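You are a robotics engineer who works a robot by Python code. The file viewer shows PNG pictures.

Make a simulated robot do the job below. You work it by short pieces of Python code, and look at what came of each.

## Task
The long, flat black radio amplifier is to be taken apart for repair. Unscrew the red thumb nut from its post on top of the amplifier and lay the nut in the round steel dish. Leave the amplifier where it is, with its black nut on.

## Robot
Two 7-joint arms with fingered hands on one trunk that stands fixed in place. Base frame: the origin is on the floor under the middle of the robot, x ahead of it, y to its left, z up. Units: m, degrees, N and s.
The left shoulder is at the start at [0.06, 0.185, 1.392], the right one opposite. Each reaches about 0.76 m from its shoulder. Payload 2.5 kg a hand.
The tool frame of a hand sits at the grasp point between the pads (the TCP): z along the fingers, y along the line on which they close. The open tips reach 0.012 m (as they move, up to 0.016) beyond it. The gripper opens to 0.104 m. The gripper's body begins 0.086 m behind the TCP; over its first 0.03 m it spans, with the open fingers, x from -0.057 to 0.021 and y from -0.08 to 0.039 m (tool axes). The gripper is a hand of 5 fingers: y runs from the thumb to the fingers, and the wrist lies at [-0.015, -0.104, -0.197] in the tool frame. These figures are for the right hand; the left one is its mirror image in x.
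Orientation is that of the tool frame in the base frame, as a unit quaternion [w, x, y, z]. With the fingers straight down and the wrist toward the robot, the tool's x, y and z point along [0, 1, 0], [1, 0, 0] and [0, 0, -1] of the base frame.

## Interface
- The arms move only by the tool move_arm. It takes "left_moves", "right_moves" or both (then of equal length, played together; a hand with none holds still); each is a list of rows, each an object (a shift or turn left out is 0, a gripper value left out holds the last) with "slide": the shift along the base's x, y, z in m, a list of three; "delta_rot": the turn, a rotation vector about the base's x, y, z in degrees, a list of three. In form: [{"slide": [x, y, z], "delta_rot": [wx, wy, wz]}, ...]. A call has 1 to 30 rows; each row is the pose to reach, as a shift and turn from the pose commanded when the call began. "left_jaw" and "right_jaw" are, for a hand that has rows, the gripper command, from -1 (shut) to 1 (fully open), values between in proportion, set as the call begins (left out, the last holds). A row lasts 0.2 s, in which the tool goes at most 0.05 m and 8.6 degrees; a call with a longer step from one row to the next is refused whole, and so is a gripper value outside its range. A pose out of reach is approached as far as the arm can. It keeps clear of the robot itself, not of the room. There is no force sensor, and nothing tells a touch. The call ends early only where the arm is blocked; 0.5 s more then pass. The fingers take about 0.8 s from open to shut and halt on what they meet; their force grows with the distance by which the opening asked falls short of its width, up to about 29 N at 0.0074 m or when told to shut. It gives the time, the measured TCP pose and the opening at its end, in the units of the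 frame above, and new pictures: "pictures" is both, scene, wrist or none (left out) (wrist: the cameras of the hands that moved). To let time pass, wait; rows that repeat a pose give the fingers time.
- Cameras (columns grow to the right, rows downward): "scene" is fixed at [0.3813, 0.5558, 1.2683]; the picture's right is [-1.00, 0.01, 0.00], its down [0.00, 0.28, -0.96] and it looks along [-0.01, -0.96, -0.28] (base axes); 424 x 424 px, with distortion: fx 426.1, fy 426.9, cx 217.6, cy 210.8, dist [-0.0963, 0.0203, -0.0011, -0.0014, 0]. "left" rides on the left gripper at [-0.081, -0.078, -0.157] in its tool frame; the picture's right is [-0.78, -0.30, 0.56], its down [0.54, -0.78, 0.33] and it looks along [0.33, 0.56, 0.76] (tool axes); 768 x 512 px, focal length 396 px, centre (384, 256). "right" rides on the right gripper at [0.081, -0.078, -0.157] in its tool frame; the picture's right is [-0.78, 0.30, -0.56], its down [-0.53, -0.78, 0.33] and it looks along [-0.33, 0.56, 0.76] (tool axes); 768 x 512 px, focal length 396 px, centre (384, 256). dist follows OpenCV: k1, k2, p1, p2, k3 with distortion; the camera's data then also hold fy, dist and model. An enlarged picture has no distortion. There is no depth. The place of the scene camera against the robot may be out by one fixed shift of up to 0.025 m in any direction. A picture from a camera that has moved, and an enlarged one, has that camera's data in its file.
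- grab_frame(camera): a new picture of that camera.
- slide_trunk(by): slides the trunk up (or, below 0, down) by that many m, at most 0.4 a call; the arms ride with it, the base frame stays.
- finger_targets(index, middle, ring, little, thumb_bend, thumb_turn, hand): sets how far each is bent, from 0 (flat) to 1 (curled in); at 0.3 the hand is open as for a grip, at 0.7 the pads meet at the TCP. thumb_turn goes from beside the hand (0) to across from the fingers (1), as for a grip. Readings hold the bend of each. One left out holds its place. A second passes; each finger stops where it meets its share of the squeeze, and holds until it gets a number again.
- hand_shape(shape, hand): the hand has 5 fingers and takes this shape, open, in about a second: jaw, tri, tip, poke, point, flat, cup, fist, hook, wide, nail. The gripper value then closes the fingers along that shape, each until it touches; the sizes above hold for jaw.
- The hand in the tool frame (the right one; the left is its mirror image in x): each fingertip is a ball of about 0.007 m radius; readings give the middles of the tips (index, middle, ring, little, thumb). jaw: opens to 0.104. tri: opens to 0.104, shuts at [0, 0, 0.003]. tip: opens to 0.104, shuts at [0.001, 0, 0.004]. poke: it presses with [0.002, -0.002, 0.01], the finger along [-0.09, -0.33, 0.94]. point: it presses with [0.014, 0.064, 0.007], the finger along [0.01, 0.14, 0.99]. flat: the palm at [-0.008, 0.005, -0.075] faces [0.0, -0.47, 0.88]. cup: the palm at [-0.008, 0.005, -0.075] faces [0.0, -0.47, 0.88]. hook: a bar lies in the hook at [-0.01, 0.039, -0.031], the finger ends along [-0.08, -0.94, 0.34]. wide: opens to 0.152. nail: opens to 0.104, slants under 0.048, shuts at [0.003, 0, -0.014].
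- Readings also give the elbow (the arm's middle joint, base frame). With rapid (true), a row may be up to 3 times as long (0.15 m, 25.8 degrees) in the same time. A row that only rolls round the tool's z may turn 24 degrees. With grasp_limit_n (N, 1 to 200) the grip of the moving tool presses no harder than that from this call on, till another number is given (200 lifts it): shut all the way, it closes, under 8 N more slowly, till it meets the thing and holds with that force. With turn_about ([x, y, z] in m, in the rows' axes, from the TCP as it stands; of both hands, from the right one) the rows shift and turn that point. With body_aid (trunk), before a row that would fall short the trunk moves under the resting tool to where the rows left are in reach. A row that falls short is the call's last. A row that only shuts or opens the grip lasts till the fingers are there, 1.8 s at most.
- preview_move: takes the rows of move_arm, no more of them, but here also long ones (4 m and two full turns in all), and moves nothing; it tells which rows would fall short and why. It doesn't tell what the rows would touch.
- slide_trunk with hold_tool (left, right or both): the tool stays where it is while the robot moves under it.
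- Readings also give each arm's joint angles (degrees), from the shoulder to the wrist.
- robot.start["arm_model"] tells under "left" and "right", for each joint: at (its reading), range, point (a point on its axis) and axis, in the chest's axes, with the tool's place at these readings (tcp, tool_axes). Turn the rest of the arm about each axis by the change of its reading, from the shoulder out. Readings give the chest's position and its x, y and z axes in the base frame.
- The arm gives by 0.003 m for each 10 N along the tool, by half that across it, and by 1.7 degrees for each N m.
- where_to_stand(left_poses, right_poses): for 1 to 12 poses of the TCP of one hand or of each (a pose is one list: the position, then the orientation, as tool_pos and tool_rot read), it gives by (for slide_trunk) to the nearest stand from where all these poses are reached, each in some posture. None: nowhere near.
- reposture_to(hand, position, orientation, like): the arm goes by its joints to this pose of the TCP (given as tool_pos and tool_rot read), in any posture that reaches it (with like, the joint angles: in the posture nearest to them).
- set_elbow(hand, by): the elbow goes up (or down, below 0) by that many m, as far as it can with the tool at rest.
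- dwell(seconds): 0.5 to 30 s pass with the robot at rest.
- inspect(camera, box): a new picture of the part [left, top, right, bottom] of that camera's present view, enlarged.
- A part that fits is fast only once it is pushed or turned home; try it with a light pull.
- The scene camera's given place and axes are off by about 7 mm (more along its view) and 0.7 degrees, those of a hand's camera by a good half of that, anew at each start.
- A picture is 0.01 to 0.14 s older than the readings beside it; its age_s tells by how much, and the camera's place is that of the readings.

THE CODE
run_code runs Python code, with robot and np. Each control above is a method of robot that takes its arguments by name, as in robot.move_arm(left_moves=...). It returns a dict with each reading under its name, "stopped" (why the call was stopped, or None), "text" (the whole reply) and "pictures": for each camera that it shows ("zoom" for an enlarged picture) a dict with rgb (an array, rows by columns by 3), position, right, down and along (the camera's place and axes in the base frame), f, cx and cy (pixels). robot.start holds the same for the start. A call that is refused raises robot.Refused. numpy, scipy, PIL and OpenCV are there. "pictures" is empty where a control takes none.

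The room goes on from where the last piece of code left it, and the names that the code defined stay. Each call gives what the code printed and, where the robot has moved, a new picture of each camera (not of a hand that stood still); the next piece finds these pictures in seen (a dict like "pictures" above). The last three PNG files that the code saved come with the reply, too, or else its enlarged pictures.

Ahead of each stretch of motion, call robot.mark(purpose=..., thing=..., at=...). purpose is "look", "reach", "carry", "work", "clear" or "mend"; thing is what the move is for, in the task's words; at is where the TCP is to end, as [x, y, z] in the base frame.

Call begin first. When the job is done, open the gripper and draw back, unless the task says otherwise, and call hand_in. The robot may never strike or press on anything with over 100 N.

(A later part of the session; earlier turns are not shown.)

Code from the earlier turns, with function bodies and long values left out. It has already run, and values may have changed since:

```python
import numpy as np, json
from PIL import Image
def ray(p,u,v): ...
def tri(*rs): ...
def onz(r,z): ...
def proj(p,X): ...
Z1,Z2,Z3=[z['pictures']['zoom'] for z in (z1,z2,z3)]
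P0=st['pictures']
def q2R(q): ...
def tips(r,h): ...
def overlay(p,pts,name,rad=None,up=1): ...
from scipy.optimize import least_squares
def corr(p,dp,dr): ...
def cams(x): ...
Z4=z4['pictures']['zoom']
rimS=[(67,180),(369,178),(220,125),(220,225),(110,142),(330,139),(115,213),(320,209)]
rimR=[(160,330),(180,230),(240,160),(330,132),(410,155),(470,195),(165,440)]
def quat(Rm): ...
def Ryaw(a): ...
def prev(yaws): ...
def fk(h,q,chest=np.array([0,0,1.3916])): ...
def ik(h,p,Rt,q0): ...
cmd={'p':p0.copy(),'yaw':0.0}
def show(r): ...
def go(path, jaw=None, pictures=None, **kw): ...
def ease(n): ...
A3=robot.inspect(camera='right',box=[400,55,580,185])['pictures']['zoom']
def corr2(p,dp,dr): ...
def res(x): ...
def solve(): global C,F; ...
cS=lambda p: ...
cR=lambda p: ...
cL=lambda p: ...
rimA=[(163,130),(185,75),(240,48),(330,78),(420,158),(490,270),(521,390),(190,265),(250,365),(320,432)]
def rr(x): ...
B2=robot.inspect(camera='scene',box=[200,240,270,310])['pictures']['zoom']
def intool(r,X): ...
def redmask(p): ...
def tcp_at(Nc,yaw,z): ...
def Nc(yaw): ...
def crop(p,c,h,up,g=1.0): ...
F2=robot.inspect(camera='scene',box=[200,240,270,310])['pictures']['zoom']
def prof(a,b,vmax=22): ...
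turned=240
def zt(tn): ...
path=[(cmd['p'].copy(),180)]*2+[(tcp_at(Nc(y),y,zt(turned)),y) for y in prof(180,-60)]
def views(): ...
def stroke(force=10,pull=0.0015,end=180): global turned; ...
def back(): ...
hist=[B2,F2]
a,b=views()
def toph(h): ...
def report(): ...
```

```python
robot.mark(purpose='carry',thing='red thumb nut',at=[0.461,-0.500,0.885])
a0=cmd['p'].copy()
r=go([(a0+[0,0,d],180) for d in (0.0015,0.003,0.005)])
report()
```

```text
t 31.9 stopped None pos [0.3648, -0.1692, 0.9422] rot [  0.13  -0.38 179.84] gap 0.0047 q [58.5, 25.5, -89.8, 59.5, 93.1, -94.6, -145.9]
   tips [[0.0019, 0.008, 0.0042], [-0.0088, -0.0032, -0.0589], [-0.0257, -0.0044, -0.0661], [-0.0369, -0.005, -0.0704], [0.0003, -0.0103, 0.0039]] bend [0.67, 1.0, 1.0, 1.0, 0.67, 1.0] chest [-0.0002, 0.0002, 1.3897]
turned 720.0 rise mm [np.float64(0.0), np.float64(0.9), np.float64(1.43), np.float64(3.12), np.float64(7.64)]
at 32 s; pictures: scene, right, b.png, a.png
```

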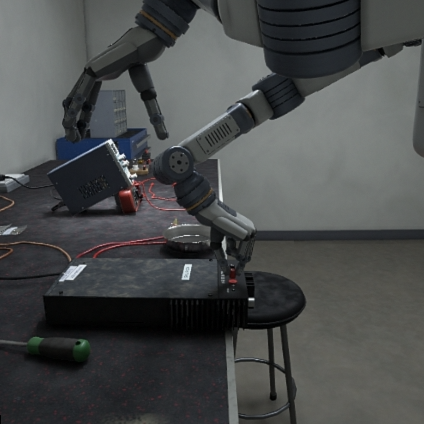

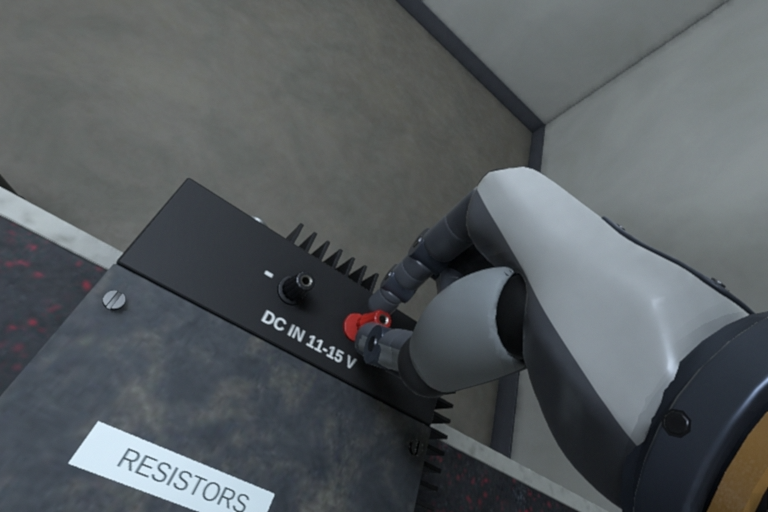

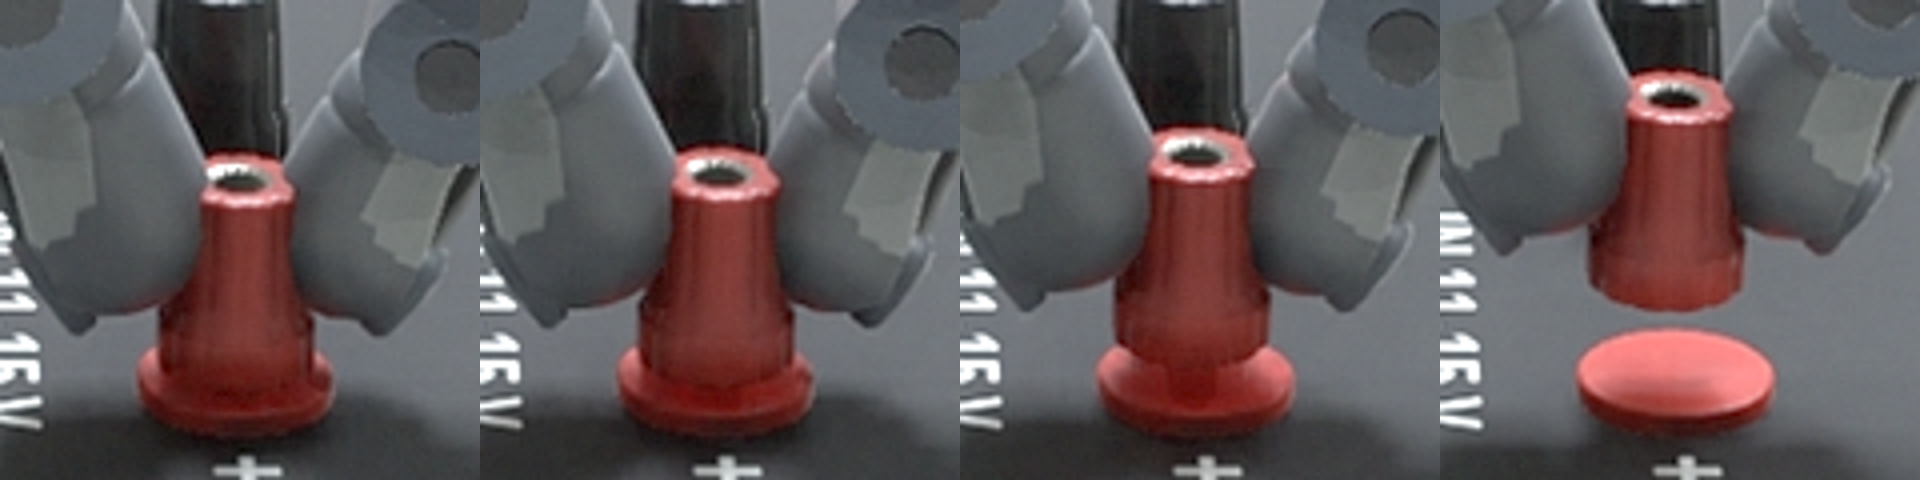

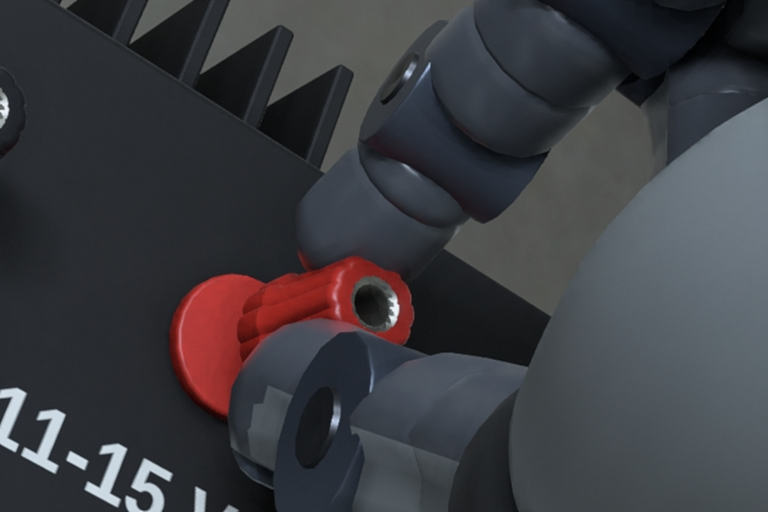

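```python
s2=least_squares(rr,[0.462,-0.5,0.9,0.074]);print('rim',s2.x,np.abs(s2.fun).max())
flS=[(120,202),(170,190),(220,186),(270,189),(315,200)]
flR=[(205,222),(250,208),(300,211),(345,227),(375,246)]
flA=[(172,149),(205,145),(260,163),(320,210),(375,280),(410,350),(421,410)]
def rf(x):
    o=[]
    for P,c,rim in((Z3,cS,flS),(Z4,cR,flR),(A3,cR,flA)):
        for uv in rim: o.append(np.linalg.norm(onz(ray(c(P),*uv),x[0])[:2]-s2.x[:2])-x[1])
    return o
s3=least_squares(rf,[0.87,0.06]);print('floor',s3.x,np.round(s3.fun,4))
for z in (0.86,0.865,0.87):
    print(z,onz(ray(cR(P0['right']),273,303),z),onz(ray(cS(P0['scene']),229,423),z),onz(ray(cR(A3),552,449),z),onz(ray(cR(A3),767,303),z))
def plan_carry(yaw_end,D,zt_=0.925):
    a0=cmd['p'].copy(); path=[]
    n=16
    for t in ease(n):
        s=np.clip((t-0.08)/0.92,0,1)
        xy=a0[:2]+(np.array(D)-a0[:2])*(0.5*s+0.5*(3*s*s-2*s**3))
        z=np.interp(t,[0,0.12,0.3,0.6,0.8,1],[a0[2],0.972,0.99,0.985,0.965,zt_])
        path.append((np.array([*xy,z]),180+(yaw_end-180)*t))
    return path
def pv(path):
    rows=[{'slide':[float(v) for v in (np.array(p)-cmd['p'])],'delta_rot':[0,0,float(a-cmd['yaw'])]} for p,a in path]
    print(robot.preview_move(right_moves=rows)['text'])
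for ye in (30,0,-20):
    p=plan_carry(ye,(0.457,-0.495)); pv(p+[(np.array([0.457,-0.495,0.882]),ye)])
    print(ye,robot.where_to_stand(right_poses=[[0.457,-0.495,0.882]+quat(Ryaw(ye))])['text'])
```

```text
rim [ 0.4606 -0.5024  0.8987  0.0753] 0.0016915970295371535
floor [0.8681 0.0643] [ 0.0028  0.0007 -0.0001 -0.0006 -0.0009 -0.     -0.0002 -0.0003 -0.      0.0001  0.0003  0.0009  0.001  -0.0003 -0.0014 -0.0007 -0.0012]
0.86 [ 0.3764 -0.2902  0.86  ] [0.378  0.1238 0.86  ] [ 0.3796 -0.6258  0.86  ] [ 0.3816 -0.8847  0.86  ]
0.865 [ 0.3744 -0.2893  0.865 ] [0.3782 0.1291 0.865 ] [ 0.3798 -0.6156  0.865 ] [ 0.3818 -0.8699  0.865 ]
0.87 [ 0.3724 -0.2884  0.87  ] [0.3784 0.1344 0.87  ] [ 0.38   -0.6055  0.87  ] [ 0.3819 -0.8551  0.87  ]
right hand would fall short: row 12, 13, 14, 15, 16, 17 (row 12: the arm is stretched; short by 0.029 m and 10.0 degrees; the last pose is in reach with the trunk moved by -0.25 m; with body_aid the robot looks for a place from which the rows are in reach)
right fingertips at the last pose, as now bent (base frame): [[0.463, -0.49, 0.878], [0.459, -0.504, 0.941], [0.466, -0.52, 0.948], [0.471, -0.53, 0.952], [0.447, -0.501, 0.879]]
30 by: -0.3
right hand would fall short: row 17 (row 17: the arm is stretched; short by 0.008 m and 0.0 degrees; the last pose is in reach with the trunk moved by -0.1 m; with body_aid the robot looks for a place from which the rows are in reach)
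right fingertips at the last pose, as now bent (base frame): [[0.464, -0.494, 0.878], [0.455, -0.504, 0.941], [0.453, -0.521, 0.948], [0.452, -0.532, 0.952], [0.445, -0.495, 0.879]]
0 by: -0.3
every row is in reach
right fingertips at the last pose, as now bent (base frame): [[0.464, -0.497, 0.878], [0.452, -0.503, 0.941], [0.444, -0.518, 0.948], [0.439, -0.528, 0.952], [0.446, -0.491, 0.879]]
-20 by: -0.2
at 32 s; pictures: scene
```

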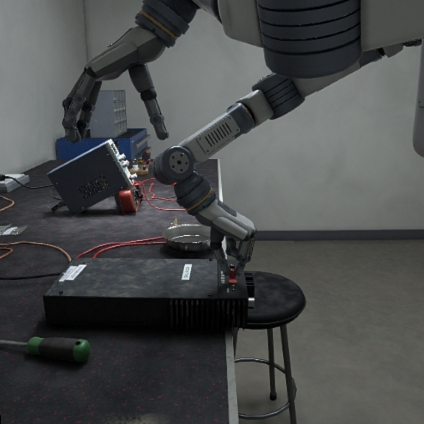

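```python
D=np.array([0.455,-0.494]); ye=-35
a0=cmd['p'].copy(); n=28
w=np.array([0.4,0.8]+[1]*24+[0.8,0.4]); yw=180+(ye-180)*np.cumsum(w)/w.sum()
from scipy.interpolate import PchipInterpolator
zf=PchipInterpolator([0,0.12,0.3,0.6,0.82,1],[a0[2],0.970,0.985,0.98,0.945,0.900])
path=[]
for i in range(n):
    t=(i+1)/n; s=np.clip((t-0.06)/0.90,0,1); s=3*s*s-2*s**3
    path.append((np.array([*(a0[:2]+(D-a0[:2])*s),float(zf(t))]),yw[i]))
for p,y in path[::2]: print(p,round(y,1))
rows=[{'slide':[float(v) for v in (np.array(p)-cmd['p'])],'delta_rot':[0,0,float(a-cmd['yaw'])]} for p,a in path+[(np.array([*D,0.878]),ye)]]
tx=robot.preview_move(right_moves=rows)['text'];print(tx)
if 'every row is in reach' in tx:
    robot.mark(purpose='carry',thing='red thumb nut',at=[0.455,-0.494,0.884])
    r8=go(path,pictures='both')
    H1=robot.inspect(camera='right',box=[310,260,460,360])['pictures']['zoom']
    H2=robot.inspect(camera='scene',box=[150,195,230,275])['pictures']['zoom']
```

```text
[ 0.3642 -0.169   0.9527] 176.7
[ 0.3649 -0.1716  0.9682] 162.1
[ 0.3685 -0.1844  0.9771] 145.8
[ 0.3746 -0.2063  0.9834] 129.5
[ 0.3827 -0.2353  0.985 ] 113.2
[ 0.3923 -0.2695  0.9845] 96.9
[ 0.4027 -0.3068  0.9834] 80.6
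[ 0.4135 -0.3454  0.9818] 64.4
[ 0.4241 -0.3833  0.9797] 48.1
[ 0.4339 -0.4185  0.9723] 31.8
[ 0.4425 -0.4492  0.9593] 15.5
[ 0.4492 -0.4733  0.9447] -0.8
[ 0.4536 -0.4888  0.9289] -17.1
[ 0.455  -0.494   0.9102] -31.7
every row is in reach
right fingertips at the last pose, as now bent (base frame): [[0.462, -0.498, 0.874], [0.448, -0.5, 0.937], [0.436, -0.513, 0.944], [0.429, -0.522, 0.948], [0.445, -0.488, 0.875]]
t 38.4 stopped None pos [0.4546, -0.4931, 0.8991] rot [  0.25   0.08 -34.97] gap 0.0042 q [46.7, 56.7, -92.4, 50.9, 42.1, -19.1, 75.6]
   tips [[0.0019, 0.008, 0.0042], [-0.0088, -0.0032, -0.0589], [-0.0257, -0.0044, -0.0661], [-0.0369, -0.005, -0.0704], [0.0012, -0.011, 0.0029]] bend [0.68, 1.0, 1.0, 1.0, 0.67, 1.0] chest [0.0012, 0.0004, 1.3928]
at 38 s; pictures: scene, right, 065_zoom.png, 066_zoom.png
```

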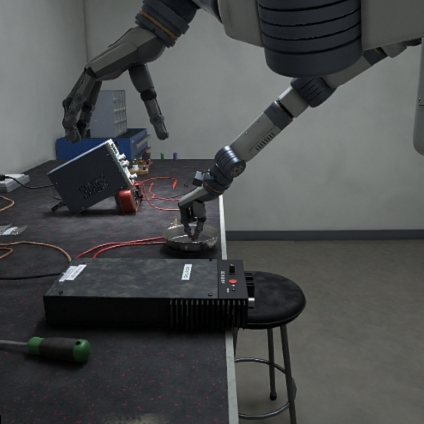

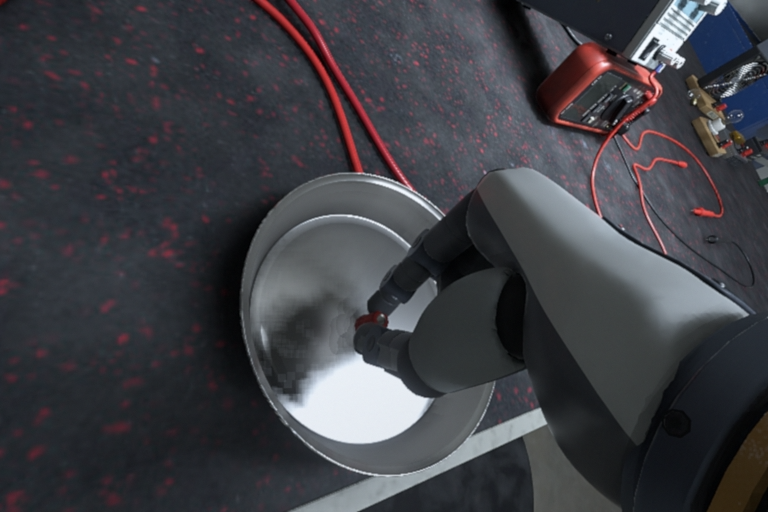

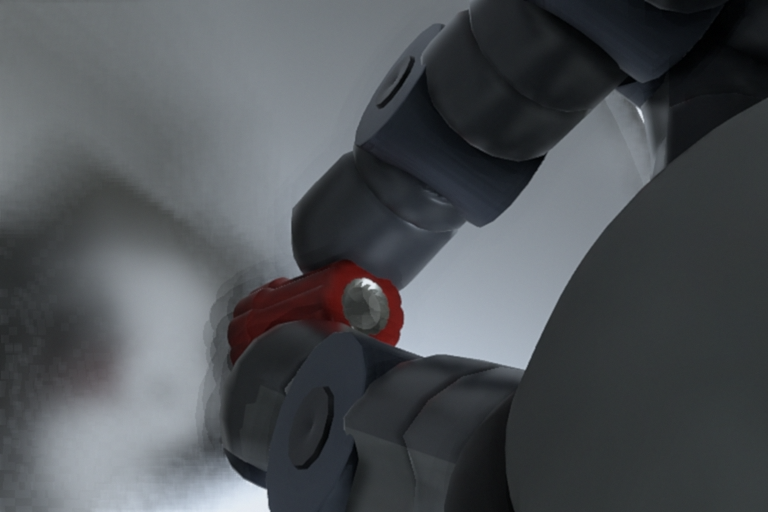

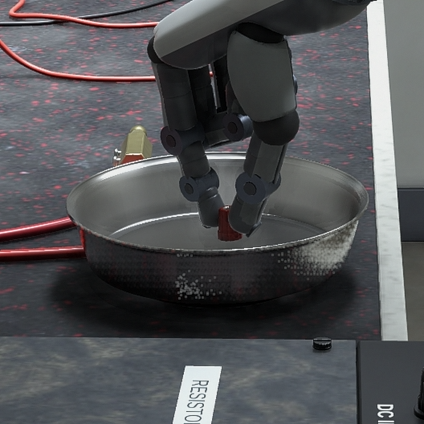

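```python
K=robot.inspect(camera='right',box=[135,160,615,480])['pictures']['zoom']
def circ(c,r,z): return [np.array([c[0]+r*np.cos(a),c[1]+r*np.sin(a),z]) for a in np.linspace(0,2*np.pi,40)]
W=r8['pictures']['right']
rimW=[(345,173),(265,218),(240,300),(270,405),(385,476),(470,437),(430,203)]
flW=[(330,215),(268,255),(250,310),(270,385),(350,443),(415,423),(400,236)]
def rall(x):
    o=[]
    for P,c,rim,fl in((Z3,cS,rimS,flS),(Z4,cR,rimR,flR),(A3,cR,rimA,flA),(W,cR,rimW,flW)):
        for uv in rim: o.append(np.linalg.norm(onz(ray(c(P),*uv),x[2])[:2]-x[:2])-x[3])
        for uv in fl: o.append(np.linalg.norm(onz(ray(c(P),*uv),x[4])[:2]-x[:2])-x[5])
    return o
s4=least_squares(rall,[0.462,-0.5,0.9,0.074,0.868,0.064]);print(s4.x,np.round(s4.fun[-14:],4))
overlay(cR(K),circ(s4.x[:2],s4.x[3],s4.x[2])+circ(s4.x[:2],s4.x[5],s4.x[4]),'a.png')
```

```text
[ 0.4603 -0.5015  0.8991  0.0753  0.8686  0.064 ] [-0.0009  0.0002  0.001   0.0017  0.0014  0.0014 -0.0018 -0.0007 -0.001  -0.0003 -0.0005  0.0009  0.0009 -0.0001]
at 38 s; pictures: a.png
```

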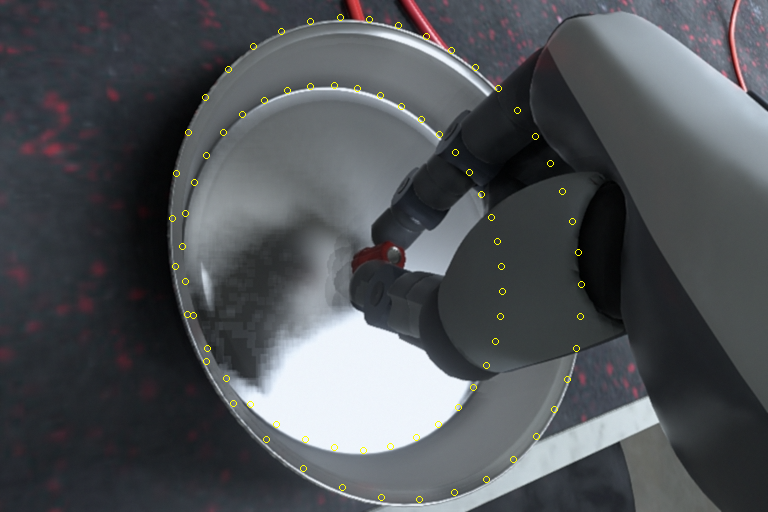

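```python
r9=go([(np.array([*D,z]),ye) for z in (0.894,0.888,0.8845,0.883)],pictures='both')
J1=robot.inspect(camera='right',box=[310,260,460,360])['pictures']['zoom']
J2=robot.inspect(camera='scene',box=[160,205,230,275])['pictures']['zoom']
```

```text
t 39.5 stopped None pos [0.455, -0.4935, 0.8873] rot [  0.16  -0.16 -35.08] gap 0.0037 q [45.6, 53.3, -92.9, 45.0, 44.4, -16.3, 73.8]
   tips [[0.0006, 0.0072, 0.0038], [-0.0088, -0.0032, -0.0589], [-0.0257, -0.0044, -0.0661], [-0.0369, -0.005, -0.0704], [0.001, -0.0118, 0.0029]] bend [0.7, 1.0, 1.0, 1.0, 0.67, 1.0] chest [-0.0017, 0.0005, 1.3916]
at 40 s; pictures: scene, right, 070_zoom.png, 071_zoom.png
```

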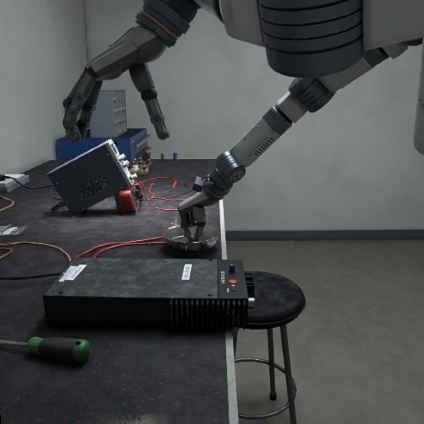

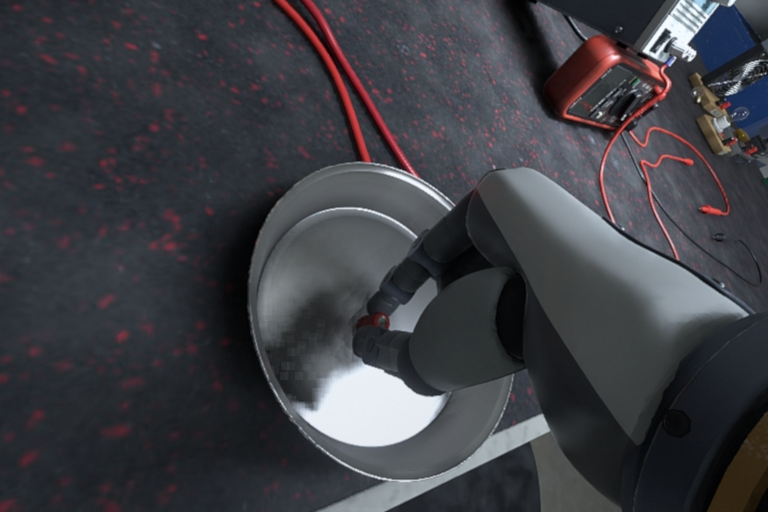

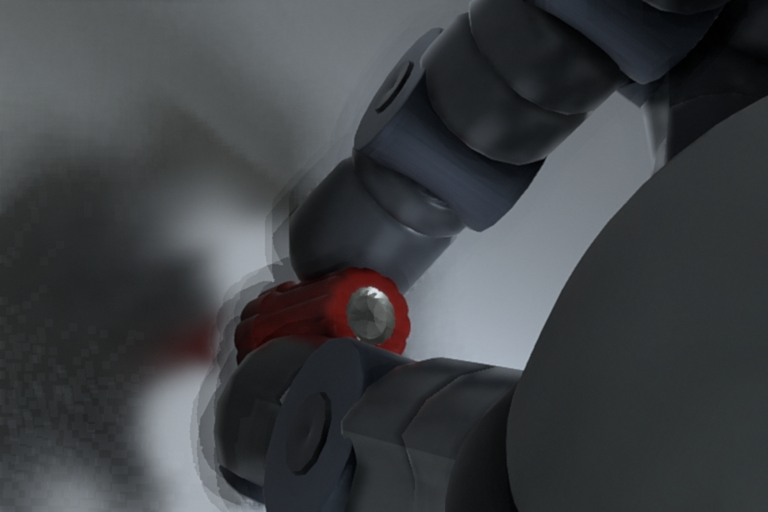

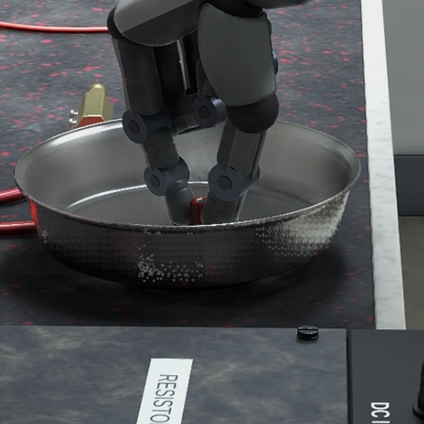

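```python
robot.mark(purpose='clear',thing='red thumb nut',at=[0.42,-0.46,1.02])
go([(np.array([*D,0.8868]),ye)])
go([(np.array([*D,0.8868]),ye)],jaw=-0.35)
up=[((0.455,-0.494,0.895),ye),((0.455,-0.494,0.915),ye),((0.452,-0.491,0.945),ye),((0.443,-0.482,0.978),ye),((0.430,-0.470,1.005),ye),((0.42,-0.46,1.02),ye)]
r10=go([(np.array(p),y) for p,y in up],jaw=1,grasp_limit_n=200,pictures='both') if False else None
r10=go([(np.array(p),y) for p,y in up[:3]])
r10=go([(np.array(p),y) for p,y in up[3:]],jaw=1,pictures='both')
L=r10['pictures']['right']; u,v=proj(cR(L),[0.455,-0.494,0.875]);print(u,v)
robot.inspect(camera='right',box=[int(u-105),int(v-70),int(u+105),int(v+70)])
robot.inspect(camera='scene',box=[155,200,265,310])
```

```text
t 40.1 stopped None pos [0.4558, -0.4934, 0.8888] rot [  0.25  -0.08 -35.08] gap 0.003 q [45.7, 53.9, -92.7, 46.1, 44.0, -16.8, 74.0]
   tips [[0.0006, 0.0072, 0.0038], [-0.0088, -0.0032, -0.0589], [-0.0257, -0.0044, -0.0661], [-0.0369, -0.005, -0.0704], [0.001, -0.0118, 0.0029]] bend [0.69, 1.0, 1.0, 1.0, 0.68, 1.0] chest [0.0001, 0.0009, 1.3923]
t 41.6 stopped None pos [0.456, -0.4938, 0.8871] rot [  0.16   0.16 -34.72] gap 0.0331 q [45.6, 53.7, -92.8, 45.8, 44.0, -16.7, 73.9]
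   tips [[0.0004, 0.0233, 0.0043], [-0.0076, -0.0043, -0.0481], [-0.0254, -0.0063, -0.0569], [-0.037, -0.0082, -0.0624], [0.0001, -0.0248, 0.0032]] bend [0.56, 0.93, 0.96, 0.97, 0.58, 1.0] chest [0.0004, 0.0006, 1.3924]
t 42.7 stopped None pos [0.4497, -0.4895, 0.9455] rot [  0.     0.   -34.97] gap 0.0332 q [49.3, 66.3, -89.2, 66.6, 39.8, -27.1, 75.8]
   tips [[0.0004, 0.0233, 0.0043], [-0.0082, -0.0027, -0.0482], [-0.0252, -0.0063, -0.0548], [-0.0367, -0.0077, -0.0619], [0.0001, -0.0248, 0.0032]] bend [0.56, 0.93, 0.95, 0.96, 0.58, 1.0] chest [0.0004, 0.0006, 1.3924]
t 43.7 stopped None pos [0.4187, -0.459, 1.0197] rot [  0.08  -0.08 -34.97] gap 0.0928 q [52.2, 81.6, -85.3, 94.1, 36.9, -41.0, 79.8]
   tips [[0.0003, 0.0582, 0.0018], [-0.0084, -0.0032, -0.0469], [-0.0252, -0.0063, -0.0548], [-0.0367, -0.0077, -0.0619], [0.0003, -0.0604, 0.0017]] bend [0.31, 0.93, 0.95, 0.96, 0.33, 0.97] chest [0.0003, 0.0006, 1.3924]
311.558171997738 309.9715418232549
at 44 s; pictures: scene, right, 077_zoom.png, 078_zoom.png
```

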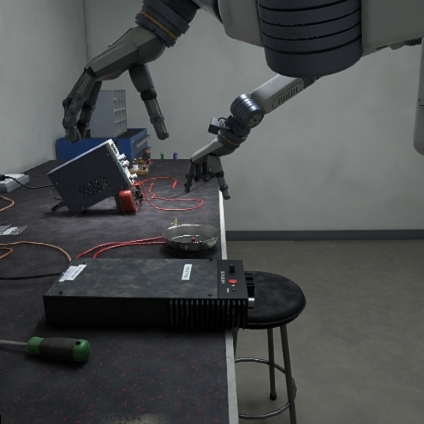

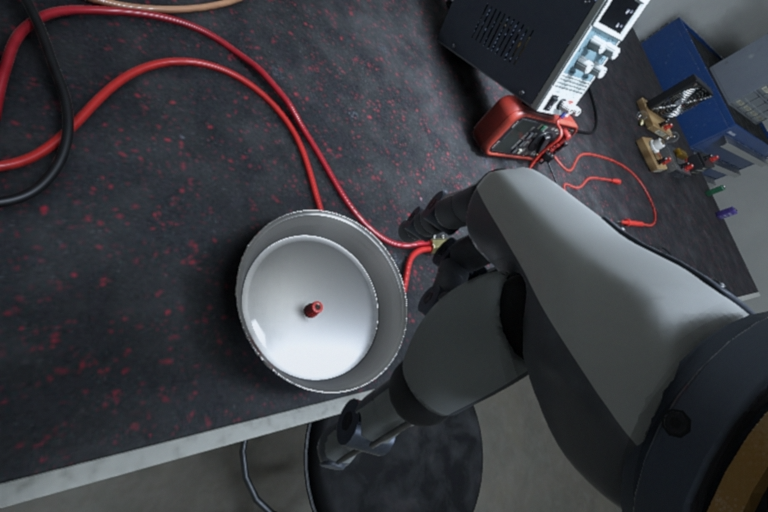

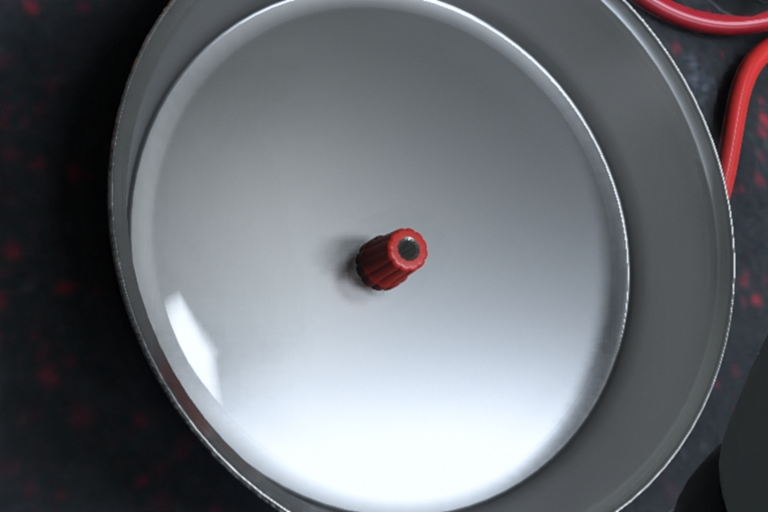

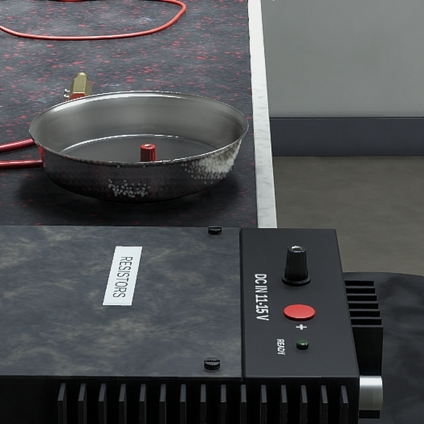

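```python
Zf=robot.inspect(camera='scene',box=[200,245,270,315])['pictures']['zoom']
Image.fromarray(np.hstack([Z1['rgb'],Zf['rgb']])).save('a.png')
Sf=robot.grab_frame(camera='scene')['pictures']['scene']
Image.fromarray(np.hstack([P0['scene']['rgb'],Sf['rgb']])).save('b.png')
```

```text
at 46 s; pictures: a.png, b.png
```

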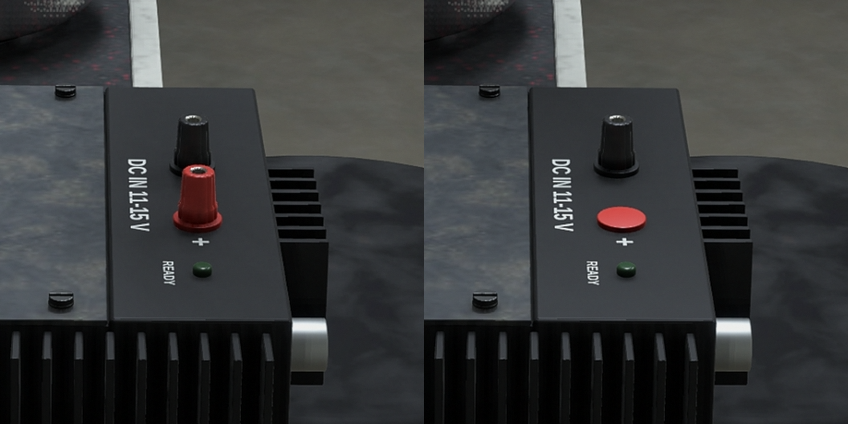

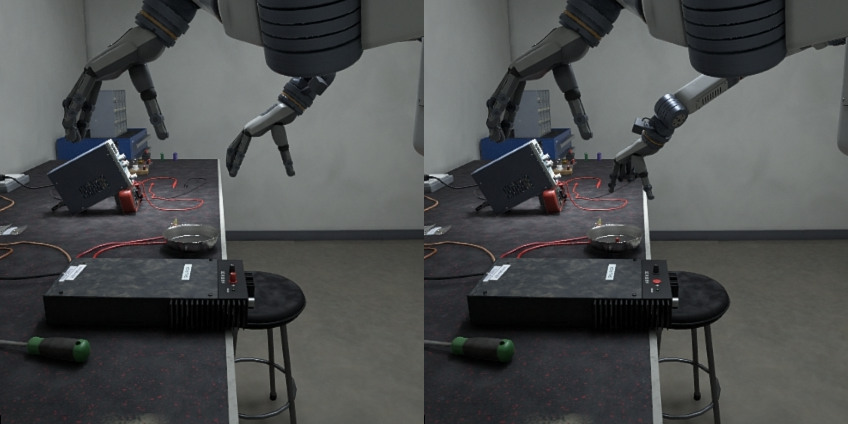

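Request:
hand_in()

```text
Handed in.
```

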